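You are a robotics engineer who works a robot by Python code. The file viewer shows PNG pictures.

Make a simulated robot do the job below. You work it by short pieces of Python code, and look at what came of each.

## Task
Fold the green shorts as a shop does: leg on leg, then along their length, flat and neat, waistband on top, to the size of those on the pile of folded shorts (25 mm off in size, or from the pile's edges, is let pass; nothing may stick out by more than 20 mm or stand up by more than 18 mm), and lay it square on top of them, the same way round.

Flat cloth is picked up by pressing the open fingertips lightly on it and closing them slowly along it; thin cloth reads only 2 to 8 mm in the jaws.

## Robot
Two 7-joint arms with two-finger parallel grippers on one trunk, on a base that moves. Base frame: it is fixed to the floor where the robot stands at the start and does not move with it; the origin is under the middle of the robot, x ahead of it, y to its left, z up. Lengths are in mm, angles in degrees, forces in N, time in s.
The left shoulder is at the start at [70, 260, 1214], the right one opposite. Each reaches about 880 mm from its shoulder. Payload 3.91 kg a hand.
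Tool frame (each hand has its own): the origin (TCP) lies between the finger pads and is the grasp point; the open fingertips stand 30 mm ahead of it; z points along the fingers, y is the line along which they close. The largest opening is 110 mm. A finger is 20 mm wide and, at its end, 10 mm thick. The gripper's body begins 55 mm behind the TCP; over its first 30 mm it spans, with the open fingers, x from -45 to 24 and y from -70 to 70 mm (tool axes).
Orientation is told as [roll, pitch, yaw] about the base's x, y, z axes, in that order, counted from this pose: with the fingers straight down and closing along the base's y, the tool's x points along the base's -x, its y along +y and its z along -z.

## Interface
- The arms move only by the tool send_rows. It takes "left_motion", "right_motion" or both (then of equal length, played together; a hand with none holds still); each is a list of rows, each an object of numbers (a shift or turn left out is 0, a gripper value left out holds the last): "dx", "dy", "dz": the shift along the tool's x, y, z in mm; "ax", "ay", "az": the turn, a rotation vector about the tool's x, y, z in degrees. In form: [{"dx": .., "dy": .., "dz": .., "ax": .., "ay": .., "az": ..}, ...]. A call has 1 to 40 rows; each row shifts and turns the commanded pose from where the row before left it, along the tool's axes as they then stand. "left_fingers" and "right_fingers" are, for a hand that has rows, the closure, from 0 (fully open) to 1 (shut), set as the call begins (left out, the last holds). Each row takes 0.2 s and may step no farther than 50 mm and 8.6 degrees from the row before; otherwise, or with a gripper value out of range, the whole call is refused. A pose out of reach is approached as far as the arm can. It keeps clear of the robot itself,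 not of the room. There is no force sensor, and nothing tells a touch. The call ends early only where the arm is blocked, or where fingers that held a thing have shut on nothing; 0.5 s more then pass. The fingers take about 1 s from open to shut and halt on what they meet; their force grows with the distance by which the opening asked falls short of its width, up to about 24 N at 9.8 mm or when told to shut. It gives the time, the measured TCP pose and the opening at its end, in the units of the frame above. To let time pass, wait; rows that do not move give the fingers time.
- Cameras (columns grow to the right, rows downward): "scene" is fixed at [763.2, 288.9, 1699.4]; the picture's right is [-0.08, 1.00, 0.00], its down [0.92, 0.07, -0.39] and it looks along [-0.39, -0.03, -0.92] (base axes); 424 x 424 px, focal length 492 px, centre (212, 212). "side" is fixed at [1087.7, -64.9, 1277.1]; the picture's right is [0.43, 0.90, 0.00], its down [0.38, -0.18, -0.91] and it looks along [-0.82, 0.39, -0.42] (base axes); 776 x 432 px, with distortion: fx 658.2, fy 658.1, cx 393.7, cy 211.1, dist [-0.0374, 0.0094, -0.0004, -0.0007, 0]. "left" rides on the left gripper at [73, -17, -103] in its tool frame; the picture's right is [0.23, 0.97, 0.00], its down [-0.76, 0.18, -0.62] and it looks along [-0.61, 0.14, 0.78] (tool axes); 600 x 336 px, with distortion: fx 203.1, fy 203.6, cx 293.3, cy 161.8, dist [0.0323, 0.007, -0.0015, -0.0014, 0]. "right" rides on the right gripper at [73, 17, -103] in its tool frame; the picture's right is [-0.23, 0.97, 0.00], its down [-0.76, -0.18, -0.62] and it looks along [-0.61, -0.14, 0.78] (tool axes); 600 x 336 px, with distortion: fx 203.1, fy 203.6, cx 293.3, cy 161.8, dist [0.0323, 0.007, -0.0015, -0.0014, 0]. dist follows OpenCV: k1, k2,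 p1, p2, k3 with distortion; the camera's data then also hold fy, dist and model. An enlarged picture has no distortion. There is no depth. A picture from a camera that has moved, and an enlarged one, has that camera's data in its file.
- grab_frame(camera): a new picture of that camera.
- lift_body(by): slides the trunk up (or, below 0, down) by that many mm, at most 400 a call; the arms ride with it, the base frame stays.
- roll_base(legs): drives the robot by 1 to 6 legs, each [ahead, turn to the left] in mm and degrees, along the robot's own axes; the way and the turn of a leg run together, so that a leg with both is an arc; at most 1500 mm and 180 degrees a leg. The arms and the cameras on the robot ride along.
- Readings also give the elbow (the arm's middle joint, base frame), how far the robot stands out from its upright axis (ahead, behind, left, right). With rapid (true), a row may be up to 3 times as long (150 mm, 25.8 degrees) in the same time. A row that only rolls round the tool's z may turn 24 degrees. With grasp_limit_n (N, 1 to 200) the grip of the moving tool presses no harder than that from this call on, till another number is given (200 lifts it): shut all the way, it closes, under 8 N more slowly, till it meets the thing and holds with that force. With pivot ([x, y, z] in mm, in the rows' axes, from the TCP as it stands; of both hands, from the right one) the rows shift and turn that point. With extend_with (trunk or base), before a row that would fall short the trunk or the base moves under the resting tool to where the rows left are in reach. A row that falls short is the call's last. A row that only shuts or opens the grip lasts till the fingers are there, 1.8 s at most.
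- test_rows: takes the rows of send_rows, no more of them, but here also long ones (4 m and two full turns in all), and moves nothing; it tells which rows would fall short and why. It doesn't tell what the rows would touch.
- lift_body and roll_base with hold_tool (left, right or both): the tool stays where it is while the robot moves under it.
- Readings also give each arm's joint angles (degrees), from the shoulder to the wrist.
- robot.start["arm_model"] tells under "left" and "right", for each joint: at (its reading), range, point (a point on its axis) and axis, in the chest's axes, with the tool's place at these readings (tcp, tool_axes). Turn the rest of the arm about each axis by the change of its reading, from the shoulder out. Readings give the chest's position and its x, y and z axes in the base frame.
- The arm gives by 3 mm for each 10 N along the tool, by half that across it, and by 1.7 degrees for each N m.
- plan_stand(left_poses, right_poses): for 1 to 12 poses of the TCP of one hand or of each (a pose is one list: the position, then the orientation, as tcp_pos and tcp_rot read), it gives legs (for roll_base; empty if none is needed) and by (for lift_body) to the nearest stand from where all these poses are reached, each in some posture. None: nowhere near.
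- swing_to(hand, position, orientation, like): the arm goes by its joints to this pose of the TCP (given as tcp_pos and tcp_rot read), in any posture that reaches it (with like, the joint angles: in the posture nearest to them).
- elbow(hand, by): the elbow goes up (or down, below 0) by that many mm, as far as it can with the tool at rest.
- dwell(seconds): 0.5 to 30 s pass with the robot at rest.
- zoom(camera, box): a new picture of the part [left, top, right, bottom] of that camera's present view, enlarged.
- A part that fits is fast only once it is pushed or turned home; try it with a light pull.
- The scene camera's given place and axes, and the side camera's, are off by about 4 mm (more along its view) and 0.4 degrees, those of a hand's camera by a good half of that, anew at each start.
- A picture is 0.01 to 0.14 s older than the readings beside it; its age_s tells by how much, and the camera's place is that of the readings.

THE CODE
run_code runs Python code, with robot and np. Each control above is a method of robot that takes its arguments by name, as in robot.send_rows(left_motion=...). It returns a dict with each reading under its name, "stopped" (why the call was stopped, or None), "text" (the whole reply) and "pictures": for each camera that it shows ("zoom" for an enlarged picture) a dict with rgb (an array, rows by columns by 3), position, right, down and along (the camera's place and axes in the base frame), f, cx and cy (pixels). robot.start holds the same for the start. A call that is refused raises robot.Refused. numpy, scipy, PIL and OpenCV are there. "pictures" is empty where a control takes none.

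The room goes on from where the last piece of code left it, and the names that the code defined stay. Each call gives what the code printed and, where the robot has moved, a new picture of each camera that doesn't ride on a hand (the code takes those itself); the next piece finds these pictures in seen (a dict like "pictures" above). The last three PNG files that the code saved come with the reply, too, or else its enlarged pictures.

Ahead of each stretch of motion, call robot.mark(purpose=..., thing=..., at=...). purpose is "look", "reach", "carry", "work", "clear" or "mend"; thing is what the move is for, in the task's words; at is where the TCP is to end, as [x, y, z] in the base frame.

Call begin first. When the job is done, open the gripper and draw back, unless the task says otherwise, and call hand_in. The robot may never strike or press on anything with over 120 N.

Request:
begin()

```text
The code runs in /workdir/runs/start0.
time: 0.0
left_tcp_pos: [394.3, 505.9, 1073.5]
left_tcp_rot: [0.0, 0.0, 0.0]
left_finger_gap: 110.0
left_joint angles: [-18.7, 125.3, 10.1, 116.4, -63.7, 24.2, 131.2]
left_elbow: [170.0, 566.0, 1415.0]
right_tcp_pos: [316.2, 21.8, 1135.7]
right_tcp_rot: [0.0, 0.0, -0.1]
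right_finger_gap: 110.0
right_joint angles: [124.5, -2.2, -84.1, 120.5, -74.3, 31.3, -141.0]
right_elbow: [379.0, -215.0, 1430.0]
trunk travel left (down, up): [-724.0, 216.0]
robot x, y, heading: [0.5, 1.2, 0.0]
stands out: [460.0, 280.0, 650.0, 320.0]
chest position: [0.2, 0.3, 1213.8]
chest axes: [[1.0, 0.0, -0.0001], [0.0, 1.0, -0.0002], [0.0001, 0.0002, 1.0]]
at 0 s; pictures: scene, side
```

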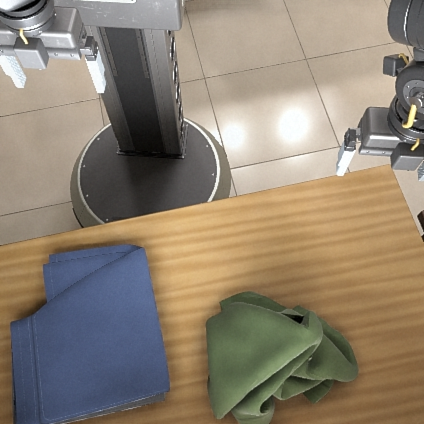

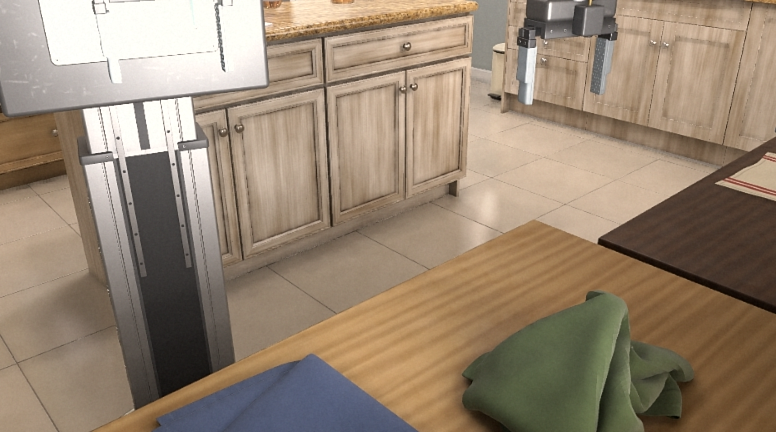

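```python
from PIL import Image
import cv2, json
print(robot.start.keys())
for k,v in robot.start.items():
    if k not in('pictures',): print(k, v)
def save(p,name,scale=1):
    im=Image.fromarray(np.asarray(p['rgb']).astype(np.uint8))
    if scale!=1: im=im.resize((int(im.width*scale),int(im.height*scale)),Image.LANCZOS)
    im.save(name)
P={}
for c in ['scene','side','left','right']:
    r=robot.grab_frame(camera=c); P[c]=r['pictures'][c]
    print(c,{k:v for k,v in P[c].items() if k!='rgb'})
save(P['left'],'l.png',2);save(P['right'],'r.png',2);save(P['scene'],'s.png',2.5)
```

```text
dict_keys(['stopped', 'text', 'time', 'left_tcp_pos', 'left_tcp_rot', 'left_finger_gap', 'left_joint angles', 'left_elbow', 'right_tcp_pos', 'right_tcp_rot', 'right_finger_gap', 'right_joint angles', 'right_elbow', 'trunk travel left (down, up)', 'robot x, y, heading', 'stands out', 'chest position', 'chest axes', 'pictures', 'arm_model'])
stopped None
text time: 0.0
left_tcp_pos: [394.3, 505.9, 1073.5]
left_tcp_rot: [0.0, 0.0, 0.0]
left_finger_gap: 110.0
left_joint angles: [-18.7, 125.3, 10.1, 116.4, -63.7, 24.2, 131.2]
left_elbow: [170.0, 566.0, 1415.0]
right_tcp_pos: [316.2, 21.8, 1135.7]
right_tcp_rot: [0.0, 0.0, -0.1]
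right_finger_gap: 110.0
right_joint angles: [124.5, -2.2, -84.1, 120.5, -74.3, 31.3, -141.0]
right_elbow: [379.0, -215.0, 1430.0]
trunk travel left (down, up): [-724.0, 216.0]
robot x, y, heading: [0.5, 1.2, 0.0]
stands out: [460.0, 280.0, 650.0, 320.0]
chest position: [0.2, 0.3, 1213.8]
chest axes: [[1.0, 0.0, -0.0001], [0.0, 1.0, -0.0002], [0.0001, 0.0002, 1.0]]
time 0.0
left_tcp_pos [394.3, 505.9, 1073.5]
left_tcp_rot [0.0, 0.0, 0.0]
left_finger_gap 110.0
left_joint angles [-18.7, 125.3, 10.1, 116.4, -63.7, 24.2, 131.2]
left_elbow [170.0, 566.0, 1415.0]
right_tcp_pos [316.2, 21.8, 1135.7]
right_tcp_rot [0.0, 0.0, -0.1]
right_finger_gap 110.0
right_joint angles [124.5, -2.2, -84.1, 120.5, -74.3, 31.3, -141.0]
right_elbow [379.0, -215.0, 1430.0]
trunk travel left (down, up) [-724.0, 216.0]
robot x, y, heading [0.5, 1.2, 0.0]
stands out [460.0, 280.0, 650.0, 320.0]
chest position [0.2, 0.3, 1213.8]
chest axes [[1.0, 0.0, -0.0001], [0.0, 1.0, -0.0002], [0.0001, 0.0002, 1.0]]
arm_model {'left': {'at': [-18.67, 125.27, 10.14, 116.42, -63.73, 24.23, 131.2], 'range': [[-66.0, 170.0], [-23.0, 147.0], [-147.0, 147.0], [2.0, 144.0], [-84.0, 84.0], [-115.0, 115.0], [-172.0, 172.0]], 'point': [[69.8, 187.5, 0.1], [69.8, 259.9, 0.1], [90.8, 352.5, 62.3], [170.1, 565.6, 201.7], [373.1, 481.5, 120.7], [394.0, 505.4, 50.0], [394.0, 505.4, -5.0]], 'axis': [[0.0, -1.0, -0.0002], [0.9474, 0.0001, -0.32], [-0.1848, -0.8163, -0.5472], [-0.0903, 0.5686, -0.8177], [-0.6009, -0.6859, -0.4105], [-0.7522, 0.659, 0.0], [-0.0001, -0.0001, 1.0]], 'slides': [False, False, False, False, False, False, False], 'tcp': [394.0, 505.4, -140.0], 'tool_axes': [[-1.0, 0.0003, -0.0001], [0.0003, 1.0, 0.0001], [0.0001, 0.0001, -1.0]]}, 'right': {'at': [124.47, -2.22, -84.08, 120.47, -74.25, 31.27, -140.98], 'range':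 [[-66.0, 170.0], [-23.0, 147.0], [-147.0, 147.0], [2.0, 144.0], [-84.0, 84.0], [-115.0, 115.0], [-172.0, 172.0]], 'point': [[69.8, -188.1, 0.0], [69.8, -260.4, 0.0], [163.3, -256.1, 64.2], [378.7, -215.0, 216.0], [284.4, -4.1, 178.3], [315.7, 21.2, 112.0], [315.8, 21.3, 57.0]], 'axis': [[0.0, -1.0, -0.0002], [0.5661, 0.0002, -0.8244], [0.8237, 0.0387, 0.5657], [-0.5598, -0.1032, 0.8222], [0.6643, 0.5373, 0.5197], [-0.6287, 0.7776, -0.0003], [0.0008, 0.0002, -1.0]], 'slides': [False, False, False, False, False, False, False], 'tcp': [315.9, 21.3, -78.0], 'tool_axes': [[-1.0, 0.0011, -0.0008], [0.0011, 1.0, 0.0002], [0.0008, 0.0002, -1.0]]}}
scene {'position': array([ 763.2,  288.9, 1699.4]), 'right': array([-0.0815,  0.9967,  0.    ]), 'down': array([ 0.9159,  0.0749, -0.3943]), 'along': array([-0.393 , -0.0321, -0.919 ]), 'f': 491.7, 'cx': 212.0, 'cy': 212.0, 'age_s': 0.12}
side {'position': array([1087.7,  -64.9, 1277.1]), 'right': array([0.4289, 0.9033, 0.    ]), 'down': array([ 0.3817, -0.1812, -0.9063]), 'along': array([-0.8187,  0.3888, -0.4225]), 'f': 658.2, 'cx': 393.7, 'cy': 211.1, 'fy': 658.1, 'dist': array([-0.0374,  0.0094, -0.0004, -0.0007,  0.    ]), 'model': 'radial', 'age_s': 0.116}
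left {'position': array([ 321.1,  488.6, 1174.8]), 'right': array([-0.2264,  0.974 , -0.002 ]), 'down': array([0.7616, 0.1783, 0.623 ]), 'along': array([ 0.6072,  0.1395, -0.7822]), 'f': 203.1, 'cx': 293.3, 'cy': 161.8, 'fy': 203.6, 'dist': array([ 0.0323,  0.007 , -0.0015, -0.0014,  0.    ]), 'model': 'radial', 'age_s': 0.139}
right {'position': array([ 242.9,   38.6, 1238. ]), 'right': array([ 0.2286,  0.9735, -0.0018]), 'down': array([ 0.7607, -0.1775,  0.6243]), 'along': array([ 0.6076, -0.1441, -0.7811]), 'f': 203.1, 'cx': 293.3, 'cy': 161.8, 'fy': 203.6, 'dist': array([ 0.0323,  0.007 , -0.0015, -0.0014,  0.    ]), 'model': 'radial', 'age_s': 0.127}
at 0 s; pictures: l.png, r.png, s.png
```

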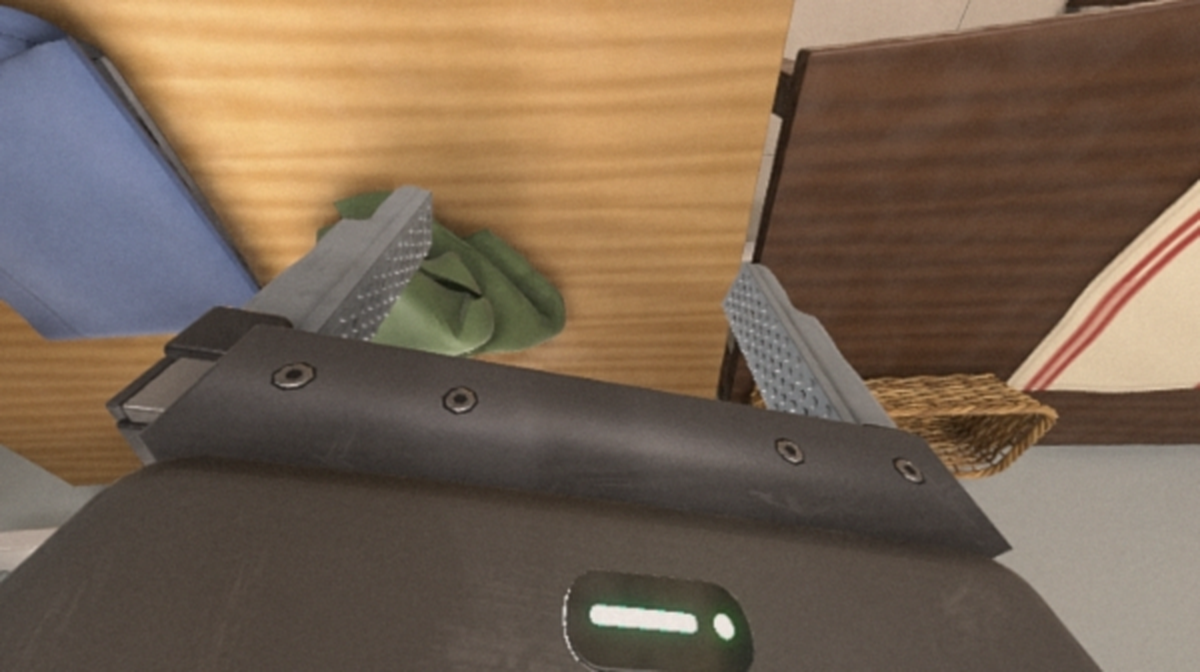

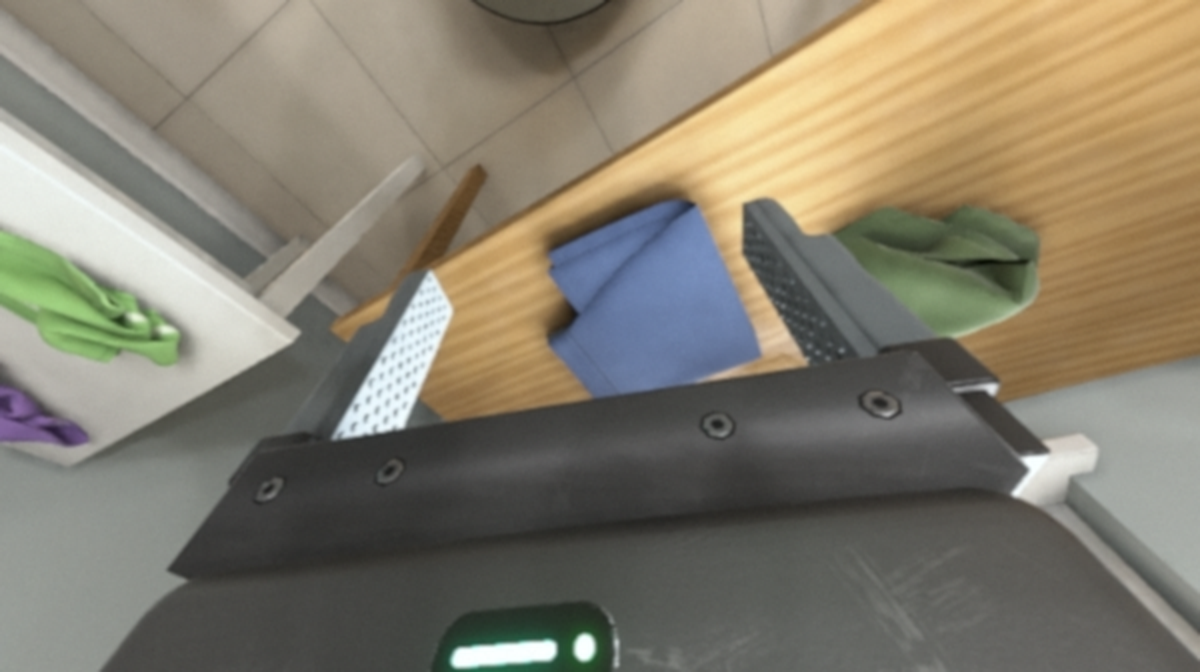

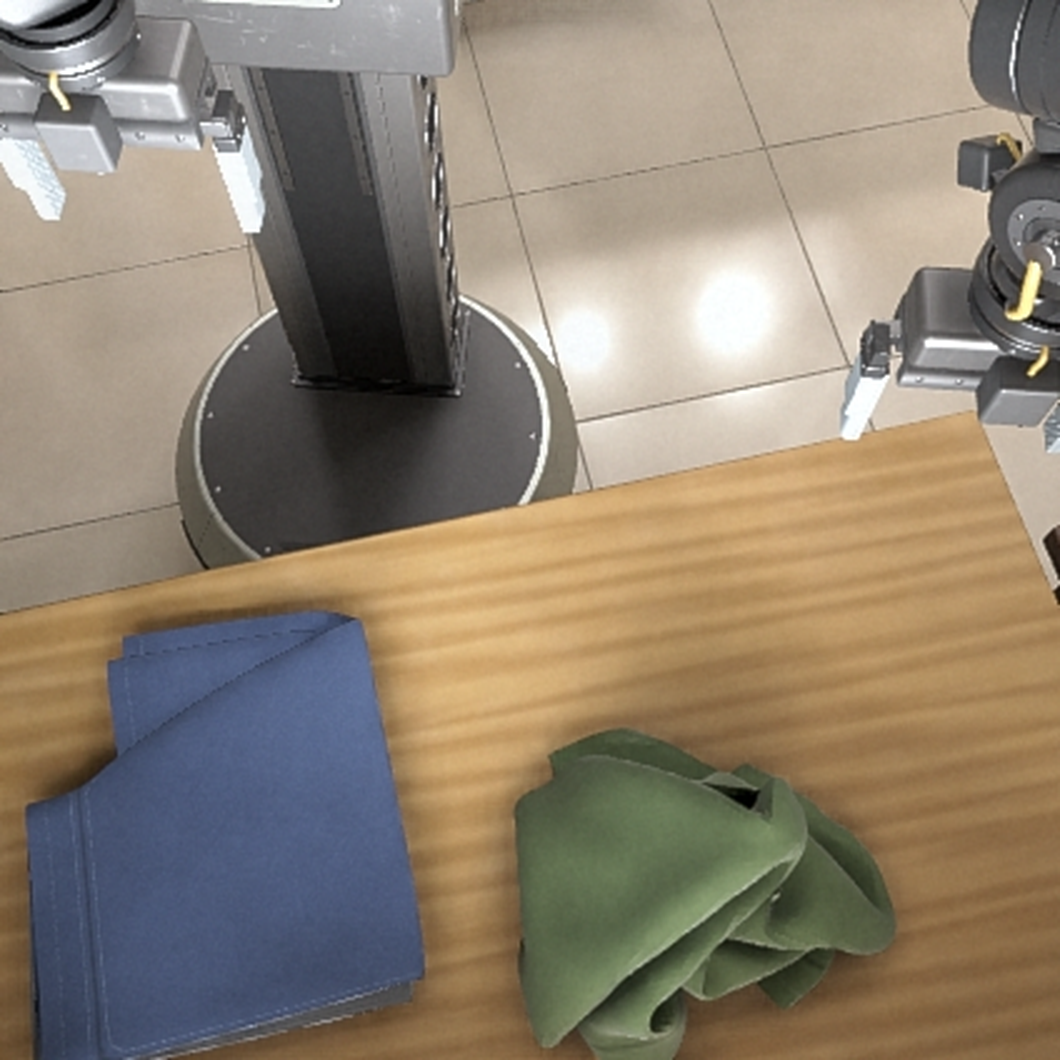

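```python
def ray(p,u,v):
    f=p['f']; fy=p.get('fy',f)
    if 'dist' in p and p['dist'] is not None and np.any(p['dist']):
        K=np.array([[f,0,p['cx']],[0,fy,p['cy']],[0,0,1]],float)
        x,y=cv2.undistortPoints(np.array([[[u,v]]],float),K,np.array(p['dist'],float))[0,0]
    else:
        x=(u-p['cx'])/f; y=(v-p['cy'])/fy
    d=np.array(p['along'])+x*np.array(p['right'])+y*np.array(p['down'])
    return np.array(p['position'],float), d/np.linalg.norm(d)
def onz(p,u,v,z):
    o,d=ray(p,u,v); return o+d*(z-o[2])/d[2]
def proj(p,X):
    X=np.atleast_2d(np.array(X,float))-np.array(p['position'])
    c=np.stack([X@np.array(p['right']),X@np.array(p['down']),X@np.array(p['along'])],1)
    x=c[:,0]/c[:,2]; y=c[:,1]/c[:,2]
    if 'dist' in p and p['dist'] is not None:
        k1,k2,p1,p2,k3=p['dist']; r2=x*x+y*y; s=1+k1*r2+k2*r2**2+k3*r2**3
        x,y=x*s+2*p1*x*y+p2*(r2+2*x*x), y*s+p1*(r2+2*y*y)+2*p2*x*y
    return np.stack([p['cx']+p['f']*x,p['cy']+p.get('fy',p['f'])*y],1)
def tri(*obs):
    A=np.zeros((3,3));b=np.zeros(3);R=[]
    for p,u,v in obs:
        o,d=ray(p,u,v);M=np.eye(3)-np.outer(d,d);A+=M;b+=M@o;R.append((o,M))
    X=np.linalg.solve(A,b)
    return X.round(1),[round(float(np.linalg.norm(M@(X-o))),1) for o,M in R]
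def zoom(cam,box,name=None):
    z=robot.zoom(camera=cam,box=box)['pictures']['zoom']
    if name: save(z,name)
    return z
Z1=zoom('scene',[0,224,200,424],'z1.png');Z2=zoom('scene',[185,244,365,424],'z2.png');Z3=zoom('side',[420,250,720,432],'z3.png')
print(Z1['rgb'].shape,{k:v for k,v in Z1.items() if k!='rgb'})
print('table corner',tri((P['scene'],391,164.5),(P['side'],533,220)))
print('pile corner',tri((P['scene'],144,247),(P['side'],311,354)))
```

```text
(424, 424, 3) {'position': array([ 763.2,  288.9, 1699.4]), 'right': array([-0.0815,  0.9967,  0.    ]), 'down': array([ 0.9159,  0.0749, -0.3943]), 'along': array([-0.393 , -0.0321, -0.919 ]), 'f': 1042.4, 'cx': 449.4, 'cy': -25.4, 'age_s': 0.12}
table corner (array([211.2, 637.2, 749.3]), [0.9, 0.9])
pile corner (array([453.8, 126.6, 777.9]), [2.4, 2.4])
at 0 s; pictures: z1.png, z2.png, z3.png
```

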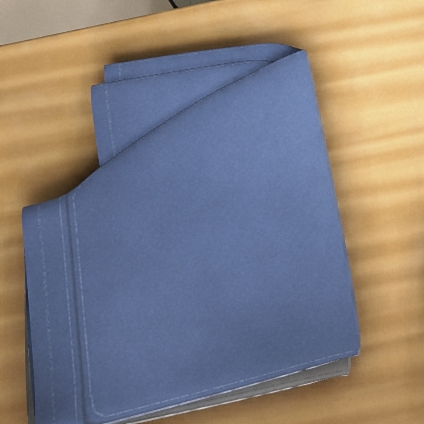

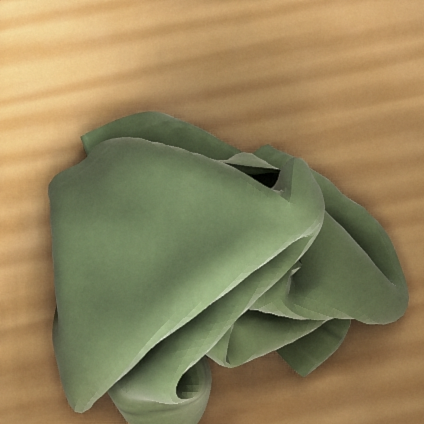

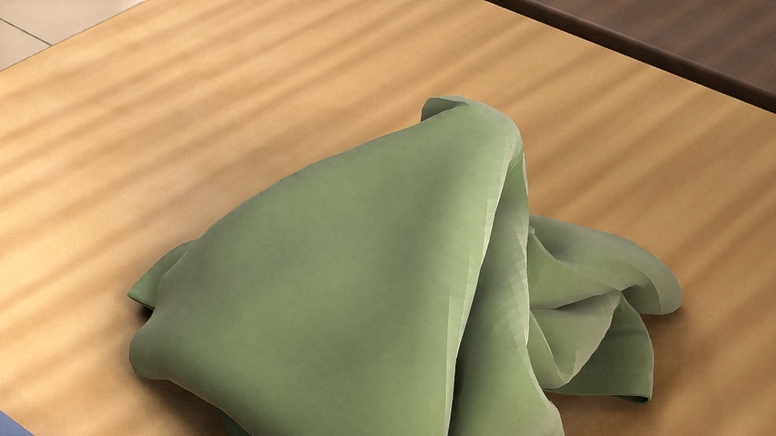

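```python
TZ=750.
def ortho(p,z=TZ,xr=(150,1100),yr=(-500,800),s=1.0,grid=100,name=None):
    # image: right=+y, down=+x (like the scene camera)
    xs=np.arange(xr[0],xr[1],1/s); ys=np.arange(yr[0],yr[1],1/s)
    Y,X=np.meshgrid(ys,xs); pts=np.stack([X.ravel(),Y.ravel(),np.full(X.size,z)],1)
    uv=proj(p,pts).astype(np.float32)
    rel=pts-np.array(p['position']); dep=rel@np.array(p['along'])
    bad=(dep<=1)|(np.linalg.norm(rel,axis=1)>dep*2.2)
    uv[bad]=-100
    im=cv2.remap(np.ascontiguousarray(p['rgb']).astype(np.uint8),uv[:,0].reshape(X.shape),uv[:,1].reshape(X.shape),cv2.INTER_CUBIC)
    if grid:
        ov=im.copy()
        for x in range(int(np.ceil(xr[0]/grid)*grid),int(xr[1]),grid):
            r=int((x-xr[0])*s); cv2.line(ov,(0,r),(im.shape[1],r),(255,255,255),1)
        for y in range(int(np.ceil(yr[0]/grid)*grid),int(yr[1]),grid):
            c=int((y-yr[0])*s); cv2.line(ov,(c,0),(c,im.shape[0]),(255,255,255),1)
        im=cv2.addWeighted(im,.7,ov,.3,0)
        for x in range(int(np.ceil(xr[0]/grid)*grid),int(xr[1]),grid):
            cv2.putText(im,str(x),(2,int((x-xr[0])*s)-2),0,0.45,(255,255,0),1)
        for y in range(int(np.ceil(yr[0]/grid)*grid),int(yr[1]),grid):
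            cv2.putText(im,str(y),(int((y-yr[0])*s)+2,12),0,0.45,(255,255,0),1)
    if name: Image.fromarray(im).save(name)
    return im
ortho(P['scene'],name='o1.png',xr=(100,1300),yr=(-700,900),s=.75);ortho(P['left'],name='o2.png',xr=(100,1300),yr=(-700,900),s=.75);ortho(P['right'],name='o3.png',xr=(100,1300),yr=(-700,900),s=.75);
```

```text
at 0 s; pictures: o1.png, o2.png, o3.png
```

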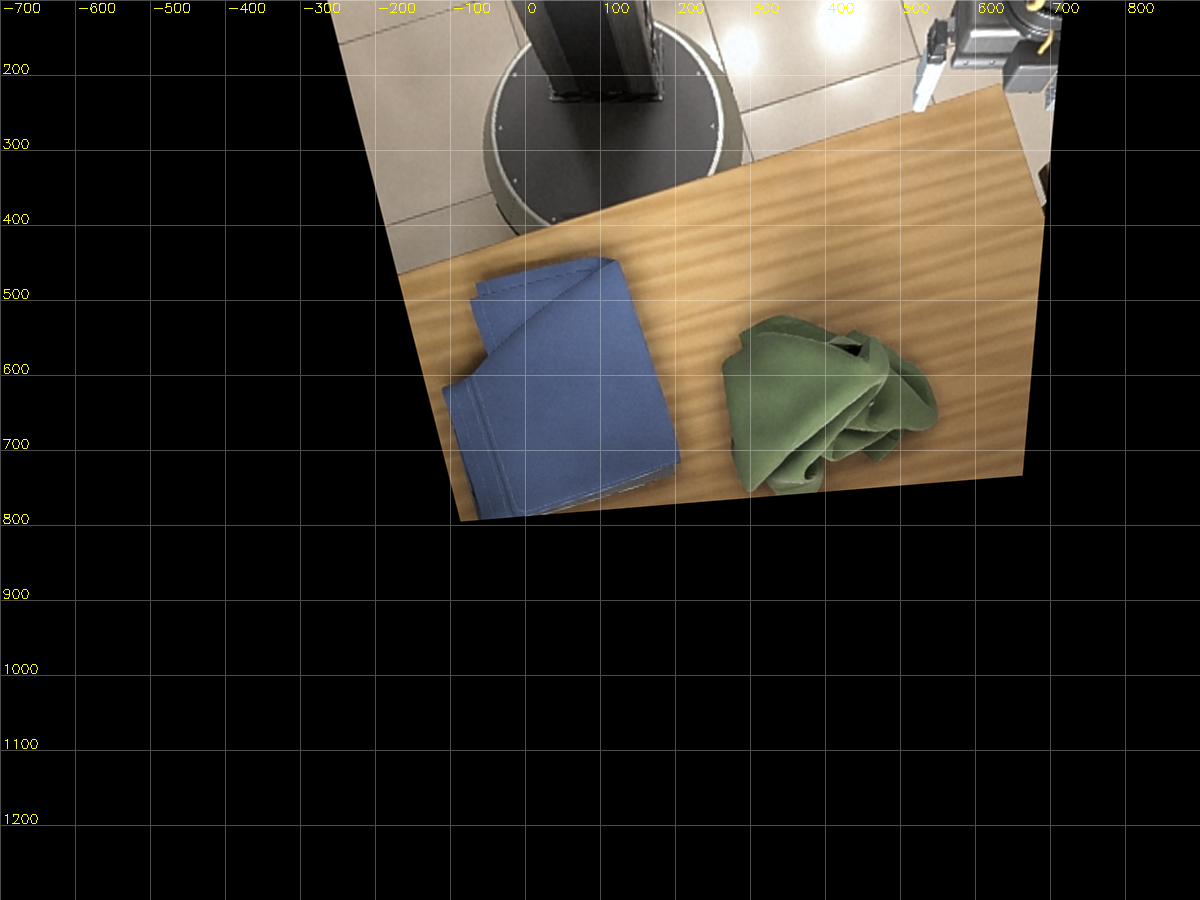

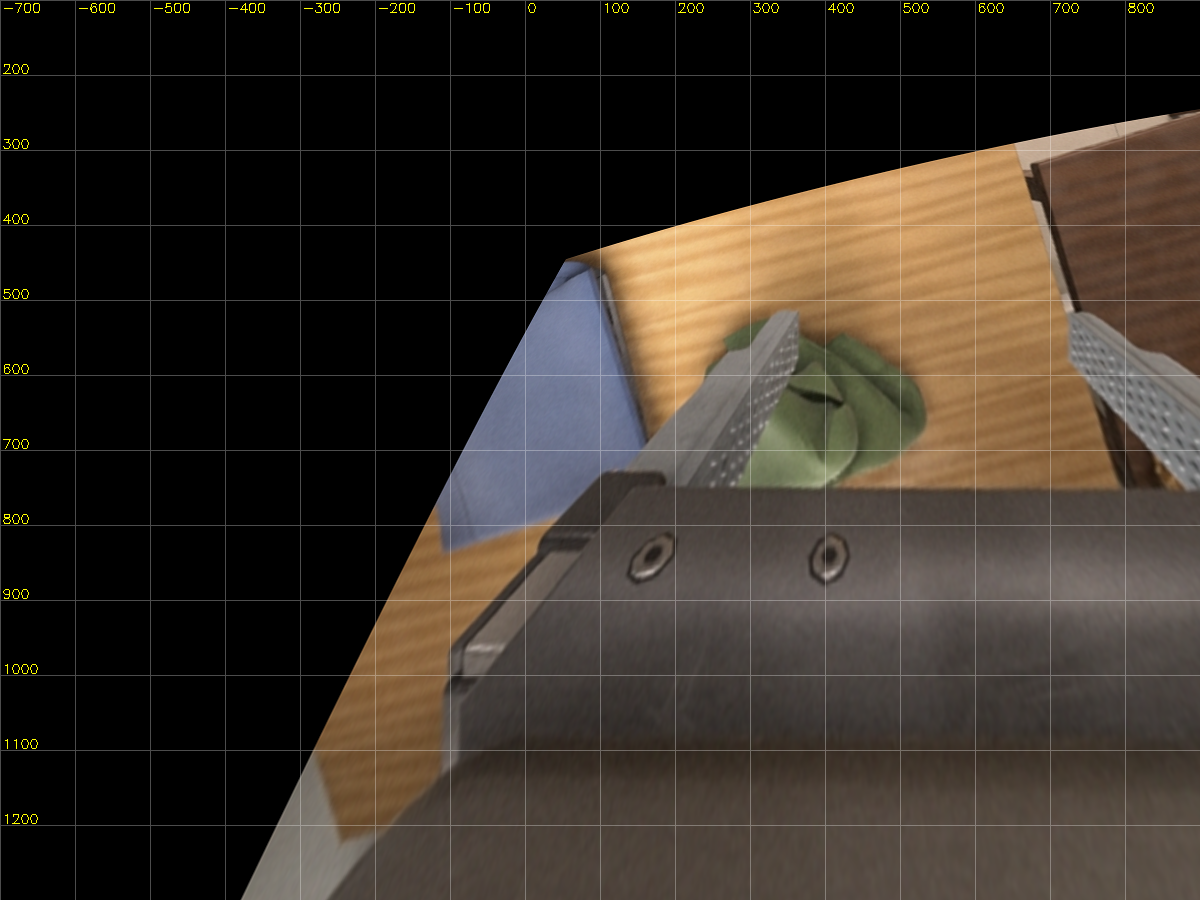

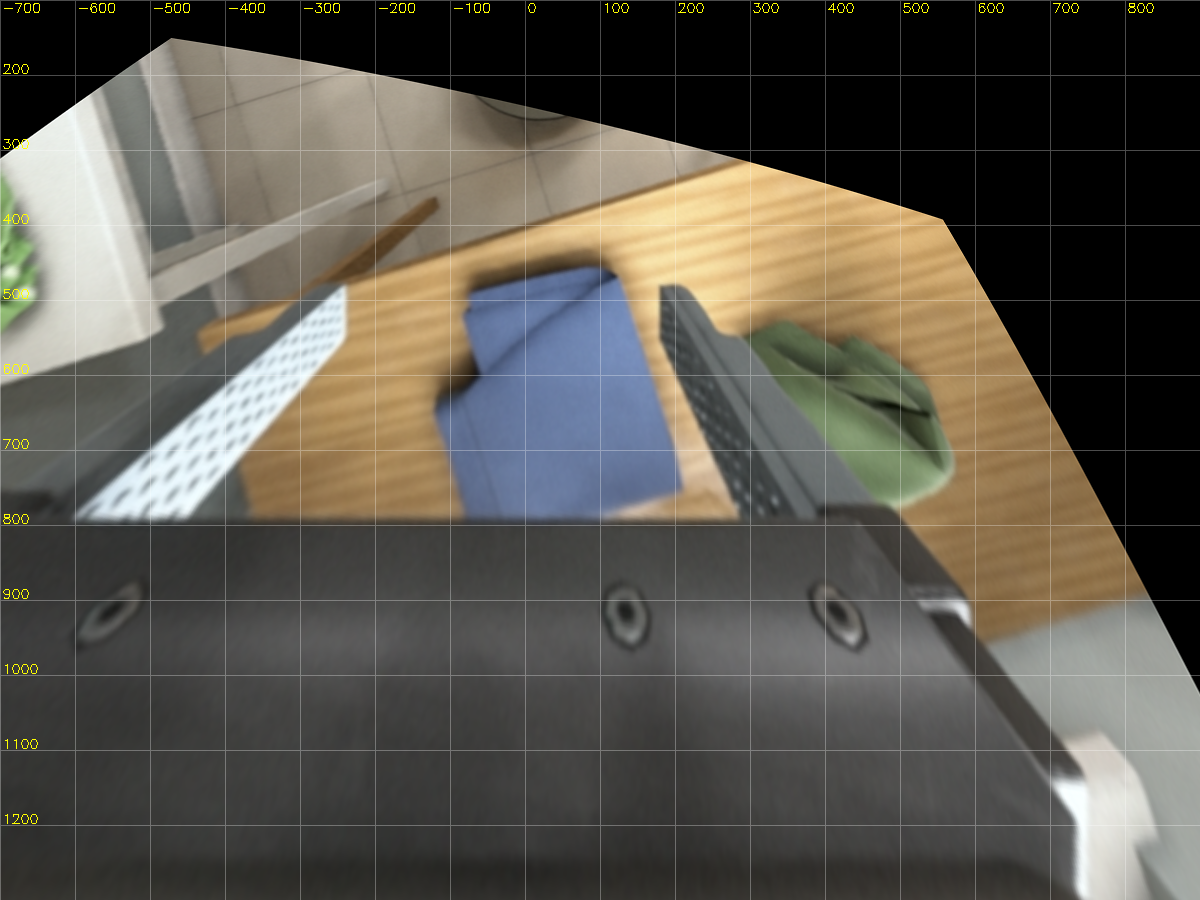

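```python
def zs(cam,box,name,scale=2,gain=1.0):
    z=zoom(cam,box)
    a=np.asarray(z['rgb']).astype(float)*gain
    im=Image.fromarray(a.clip(0,255).astype(np.uint8)); im=im.resize((int(im.width*scale),int(im.height*scale)),Image.LANCZOS); im.save(name); return z
Za=zs('scene',[200,280,290,370],'z1.png',2,1.3)
Zb=zs('scene',[275,290,365,380],'z2.png',2,1.3)
Zc=zs('scene',[255,334,345,424],'z3.png',2,1.3)
```

```text
at 0 s; pictures: z1.png, z2.png, z3.png
```

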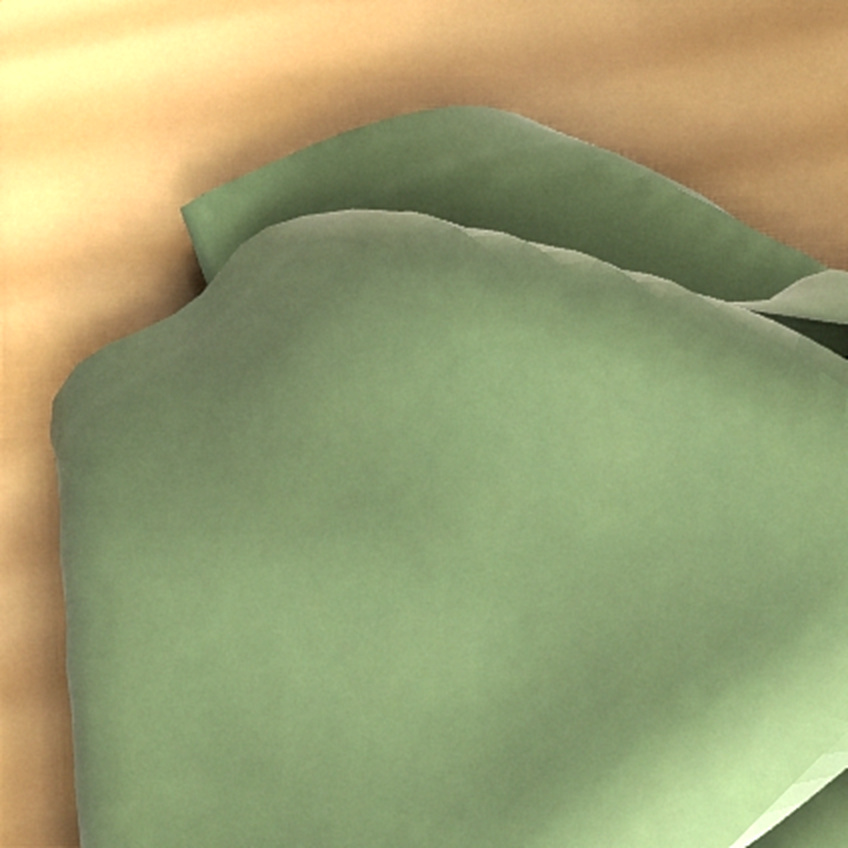

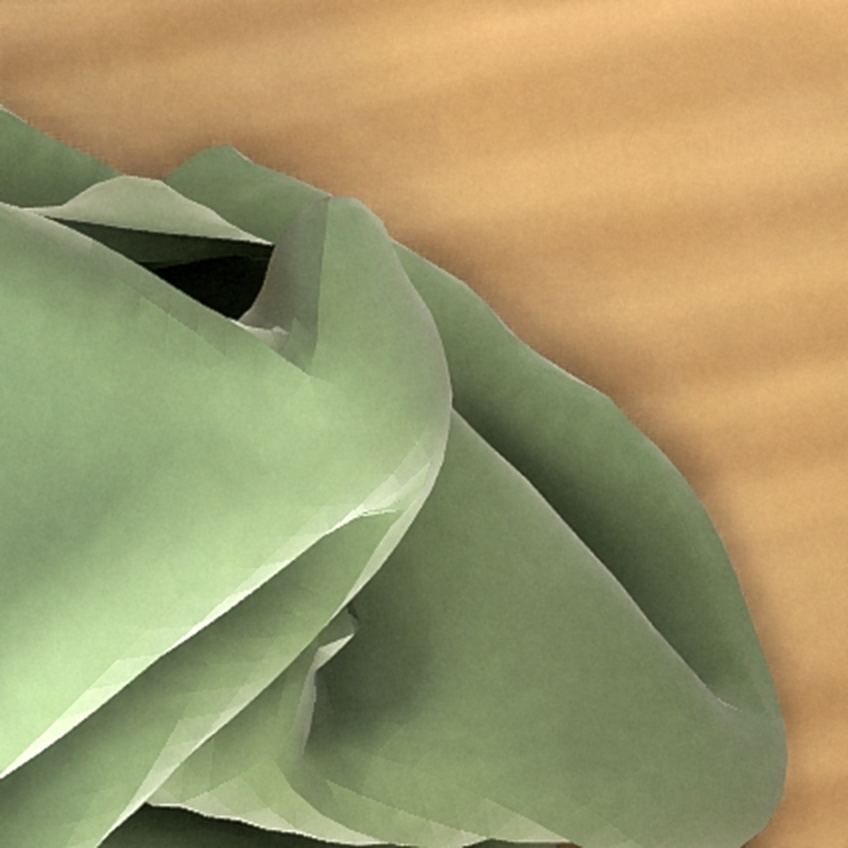

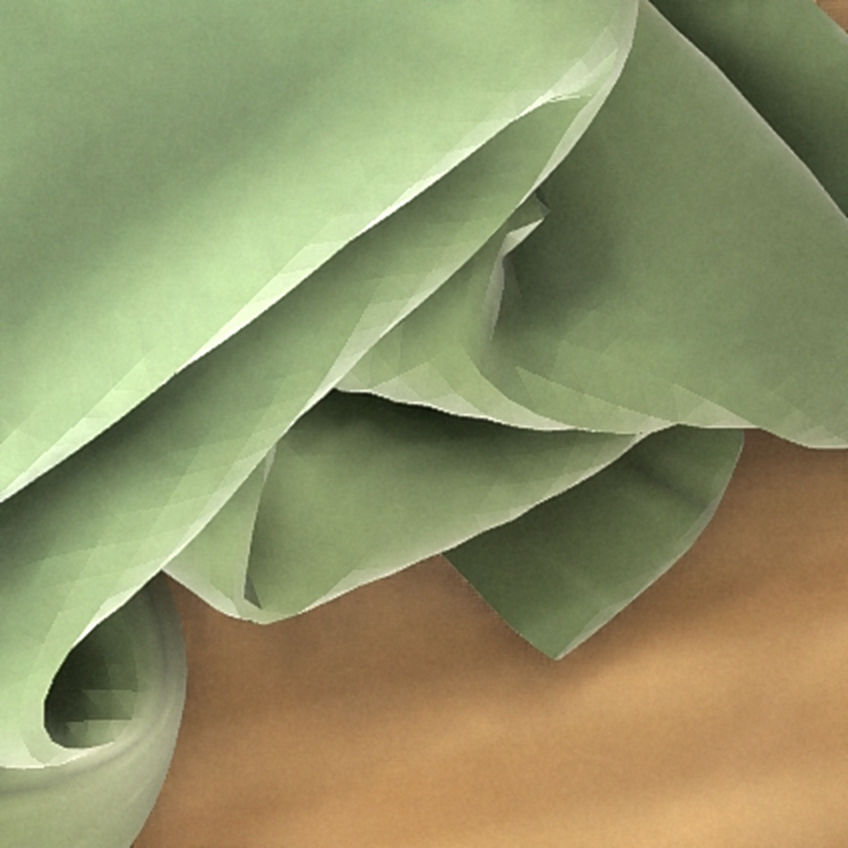

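```python
Zd=zs('side',[560,280,720,432],'z1.png',2,1.3)
Ze=zs('left',[150,85,300,185],'z2.png',2,1.2)
Zf=zs('right',[400,85,540,180],'z3.png',2,1.2)
```

```text
at 0 s; pictures: z1.png, z2.png, z3.png
```

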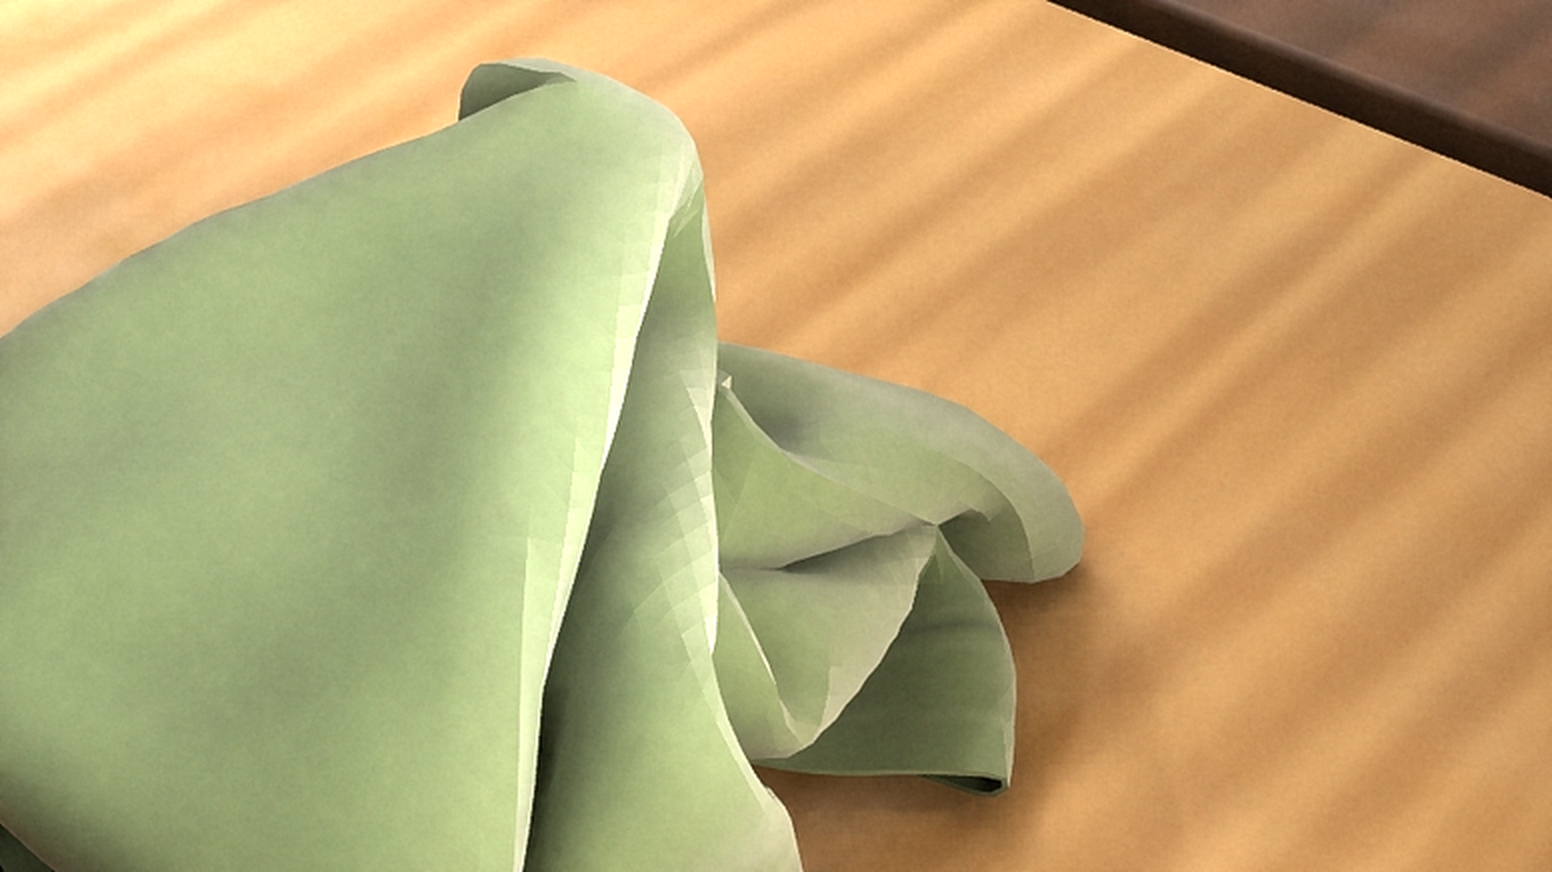

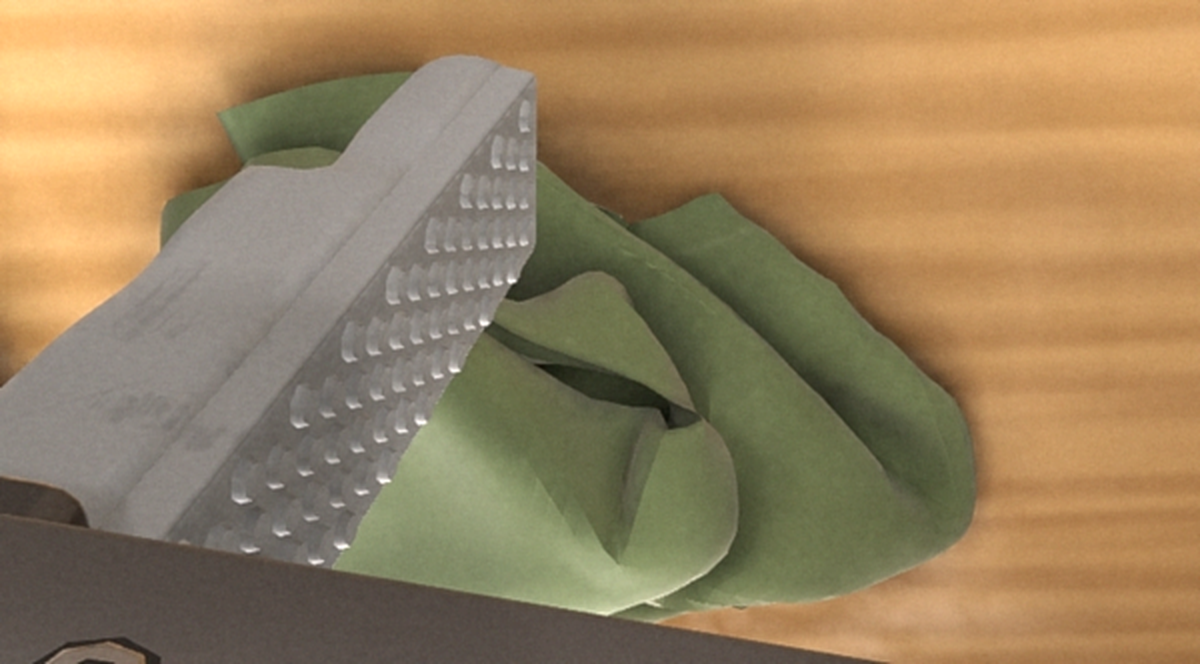

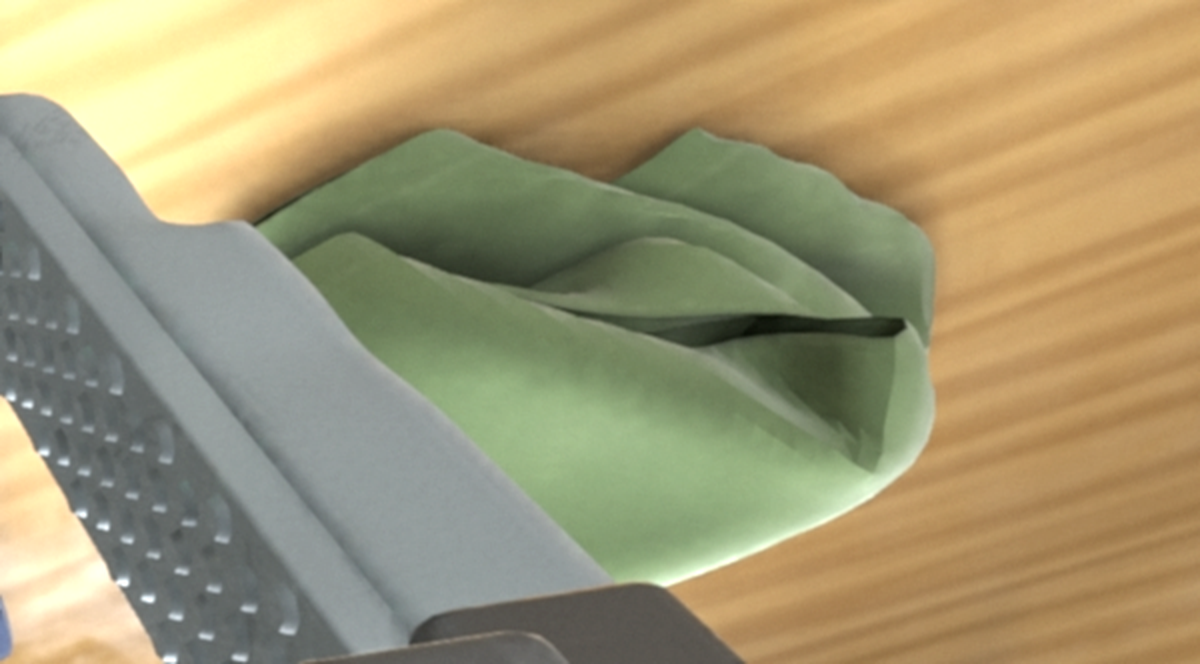

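```python
def enh(z,name,scale=2,lo=1,hi=99):
    a=np.asarray(z['rgb']).astype(np.uint8)
    lab=cv2.cvtColor(a,cv2.COLOR_RGB2LAB); cl=cv2.createCLAHE(3.0,(4,4)); lab[...,0]=cl.apply(cv2.GaussianBlur(lab[...,0],(0,0),0.8))
    im=Image.fromarray(cv2.cvtColor(lab,cv2.COLOR_LAB2RGB)); im=im.resize((int(im.width*scale),int(im.height*scale)),Image.LANCZOS); im.save(name)
Zg=zoom('side',[600,360,729,432]);enh(Zg,'z1.png',1.5)
Zh=zoom('scene',[205,354,275,424]);enh(Zh,'z2.png',2)
Zi=zoom('side',[440,330,620,432]);enh(Zi,'z3.png',1.5)
print('waist corner',tri((Zc,557/2,659/2),(Zd,1005/2,790/2)))
print('hem corner A',tri((Za,182/2,210/2),(Z3,128,295),(Ze,219/2,115/2)))
print('hem corner B',tri((Zb,230/2,146/2),(Ze,717/2,193/2),(Zf,697/2,128/2)))
print('top',tri((Zb,330/2,198/2),(Zf,903/2,320/2),(Zd,480/2,65/2)))
```

```text
waist corner (array([716.8, 467.7, 757.8]), [0.6, 0.6])
hem corner A (array([547.9, 280.2, 764.3]), [5.8, 2.5, 8.0])
hem corner B (array([541.2, 432.4, 759.6]), [7.3, 6.5, 1.5])
top (array([571.3, 443.8, 847.5]), [0.1, 2.2, 2.1])
at 0 s; pictures: z1.png, z2.png, z3.png
```

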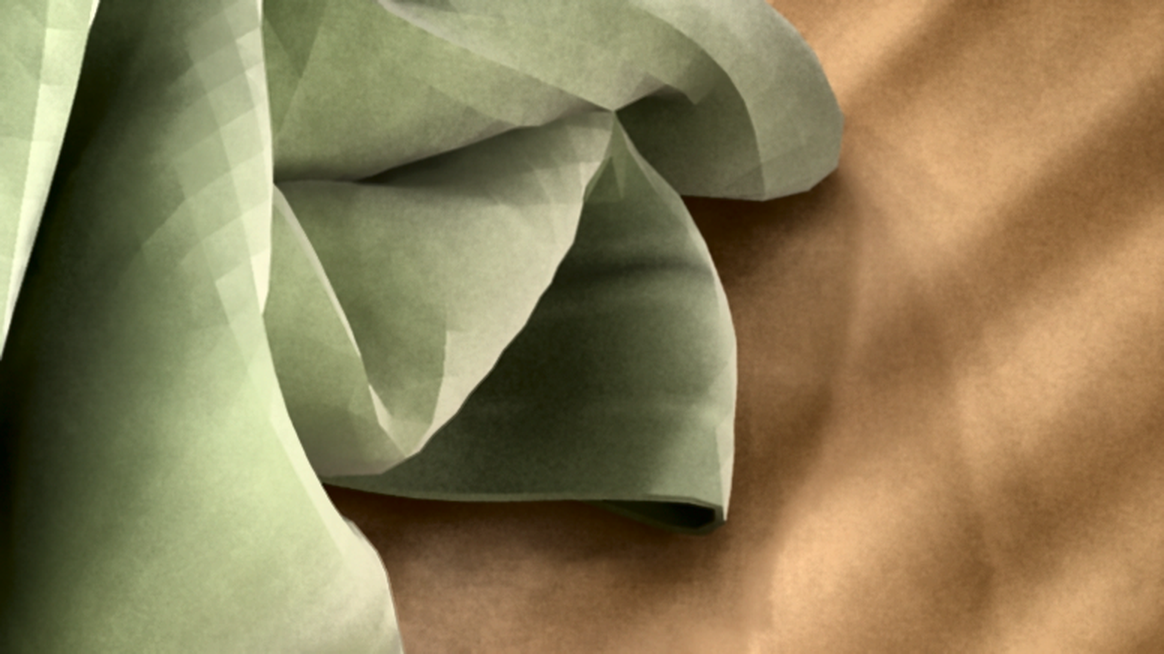

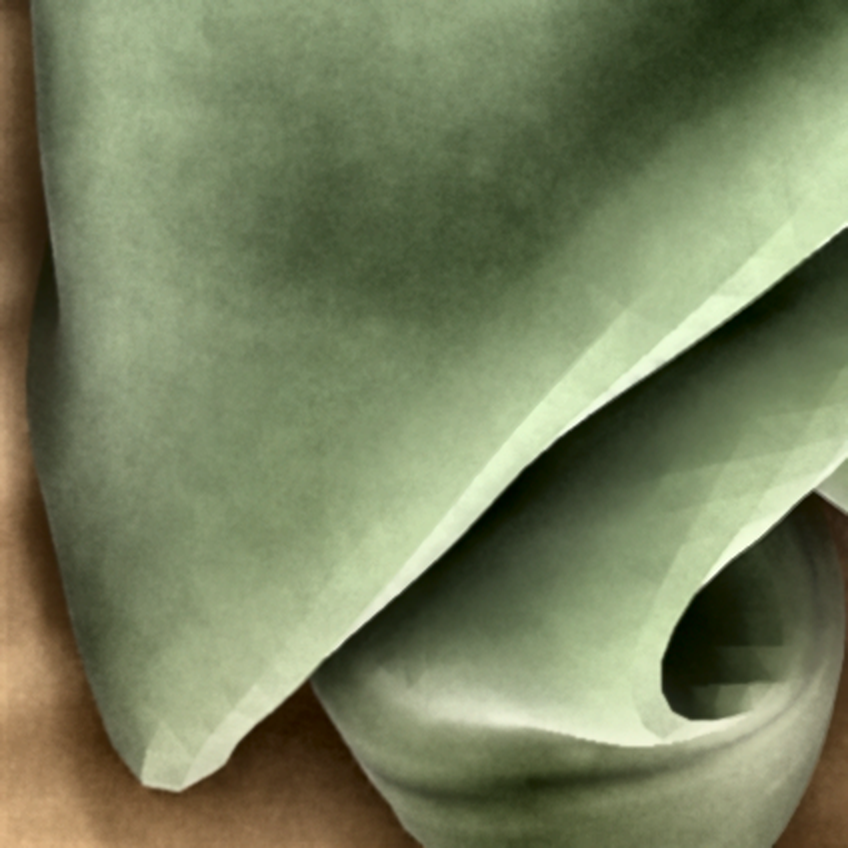

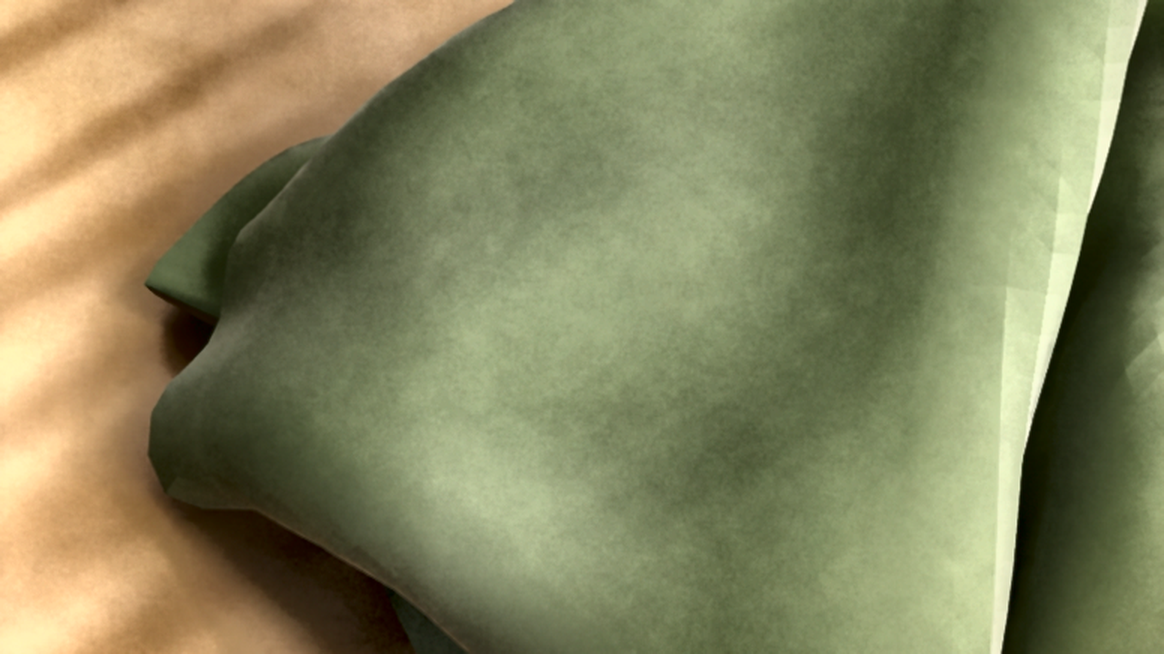

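```python
import time
from scipy.spatial.transform import Rotation as Rot, Slerp
from scipy.optimize import least_squares
np.set_printoptions(suppress=True,precision=1,linewidth=150)
# table edge from the scene picture
img=np.asarray(P['scene']['rgb']).astype(float)
pts=[]
for c in list(range(5,60,5))+list(range(240,335,5)):
    r0=int(245.5-(245.5-164.5)*c/391); col=img[r0-6:r0+7,c]; s=col[:,0]-col[:,2]
    g=np.diff(s); k=np.argmax(g); w=g[max(k-1,0):k+2].clip(0); kk=(np.arange(max(k-1,0),min(k+2,len(g)))*w).sum()/w.sum()
    pts.append(onz(P['scene'],c,r0-6+kk+.5,TZ))
pts=np.array(pts); a=np.polyfit(pts[:,1],pts[:,0],1); TH=np.degrees(np.arctan(-a[0])); print('table angle',TH)
U=np.array([np.cos(np.radians(TH)),np.sin(np.radians(TH)),0]);V=np.array([-U[1],U[0],0]);Zv=np.array([0,0,1.])
def T(u,v,z): return U*u+V*v+Zv*z
def toT(X): X=np.array(X,float); return np.stack([X@U,X@V,X[...,2]],-1)
print('edge u',toT(pts)[:,0].mean(),'corner',toT([211.2,637.2,750]))
def orthoT(p,z=TZ,ur=(330,1000),vr=(-350,650),s=1.0,grid=50,name=None,gain=1.0):
    us=np.arange(ur[0],ur[1],1/s); vs=np.arange(vr[0],vr[1],1/s)
    Vv,Uu=np.meshgrid(vs,us); pts=Uu.reshape(-1,1)*U+Vv.reshape(-1,1)*V+Zv*z
    uv=proj(p,pts).astype(np.float32)
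    rel=pts-np.array(p['position']); dep=rel@np.array(p['along'])
    uv[(dep<=1)|(np.linalg.norm(rel,axis=1)>dep*2.2)]=-100
    im=cv2.remap(np.ascontiguousarray(p['rgb']).astype(np.uint8),uv[:,0].reshape(Uu.shape),uv[:,1].reshape(Uu.shape),cv2.INTER_CUBIC)
    im=(im.astype(float)*gain).clip(0,255).astype(np.uint8)
    return gridT(im,ur,vr,s,grid,name)
def gridT(im,ur,vr,s,grid,name):
    if grid:
        ov=im.copy()
        gu=range(int(np.ceil(ur[0]/grid)*grid),int(ur[1]),grid); gv=range(int(np.ceil(vr[0]/grid)*grid),int(vr[1]),grid)
        for x in gu: r=int((x-ur[0])*s); cv2.line(ov,(0,r),(im.shape[1],r),(255,255,255),1)
        for y in gv: c=int((y-vr[0])*s); cv2.line(ov,(c,0),(c,im.shape[0]),(255,255,255),1)
        im=cv2.addWeighted(im,.75,ov,.25,0)
        for x in gu: cv2.putText(im,str(x),(2,int((x-ur[0])*s)-2),0,0.42,(255,255,0),1)
        for y in gv: cv2.putText(im,str(y),(int((y-vr[0])*s)+2,12),0,0.42,(255,255,0),1)
    if name: Image.fromarray(im).save(name)
    return im
def mosaic(cam,z,ur,vr,s=1.5,grid=50,name=None,n=3,gain=1.0,ret=False):
    # top view built from enlarged pictures
    p=robot.grab_frame(camera=cam)['pictures'][cam]; H,W=p['rgb'].shape[:2]
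    base=orthoT(p,z,ur,vr,s,0,None,gain)
    c=np.array([T(u,v,z) for u in np.linspace(*ur,15) for v in np.linspace(*vr,15)]); rel=c-p['position']; dep=rel@p['along']; c=c[(dep>1)&(np.linalg.norm(rel,axis=1)<dep*2.2)]
    uv=proj(p,c); x0,y0=np.maximum(uv.min(0),0); x1,y1=np.minimum(uv.max(0),[W,H]); zl=[]
    for i in range(n):
        for j in range(n):
            b=[max(0,x0+(x1-x0)*i/n-5),max(0,y0+(y1-y0)*j/n-5),min(W,x0+(x1-x0)*(i+1)/n+5),min(H,y0+(y1-y0)*(j+1)/n+5)]
            zp=zoom(cam,[int(round(t)) for t in b]); zl.append(zp)
            o=orthoT(zp,z,ur,vr,s,0,None,gain); m=cv2.erode((o.sum(2)>0).astype(np.uint8),np.ones((7,7),np.uint8))>0; base[m]=o[m]
    out=gridT(base.copy(),ur,vr,s,grid,name)
    return (base,zl) if ret else None
PILE0,PZ=mosaic('scene',778,(400,800),(-350,50),2.4,50,'o1.png',2,1.2,True)
mosaic('scene',760,(560,900),(50,400),2.8,50,'o2.png',2,1.2)
mosaic('left',778,(400,850),(-350,50),2.2,50,'o3.png',2,1.1)
```

```text
table angle 17.62886315405704
edge u 392.4863720076771 corner [394.3 543.3 750. ]
at 0 s; pictures: o1.png, o2.png, o3.png
```

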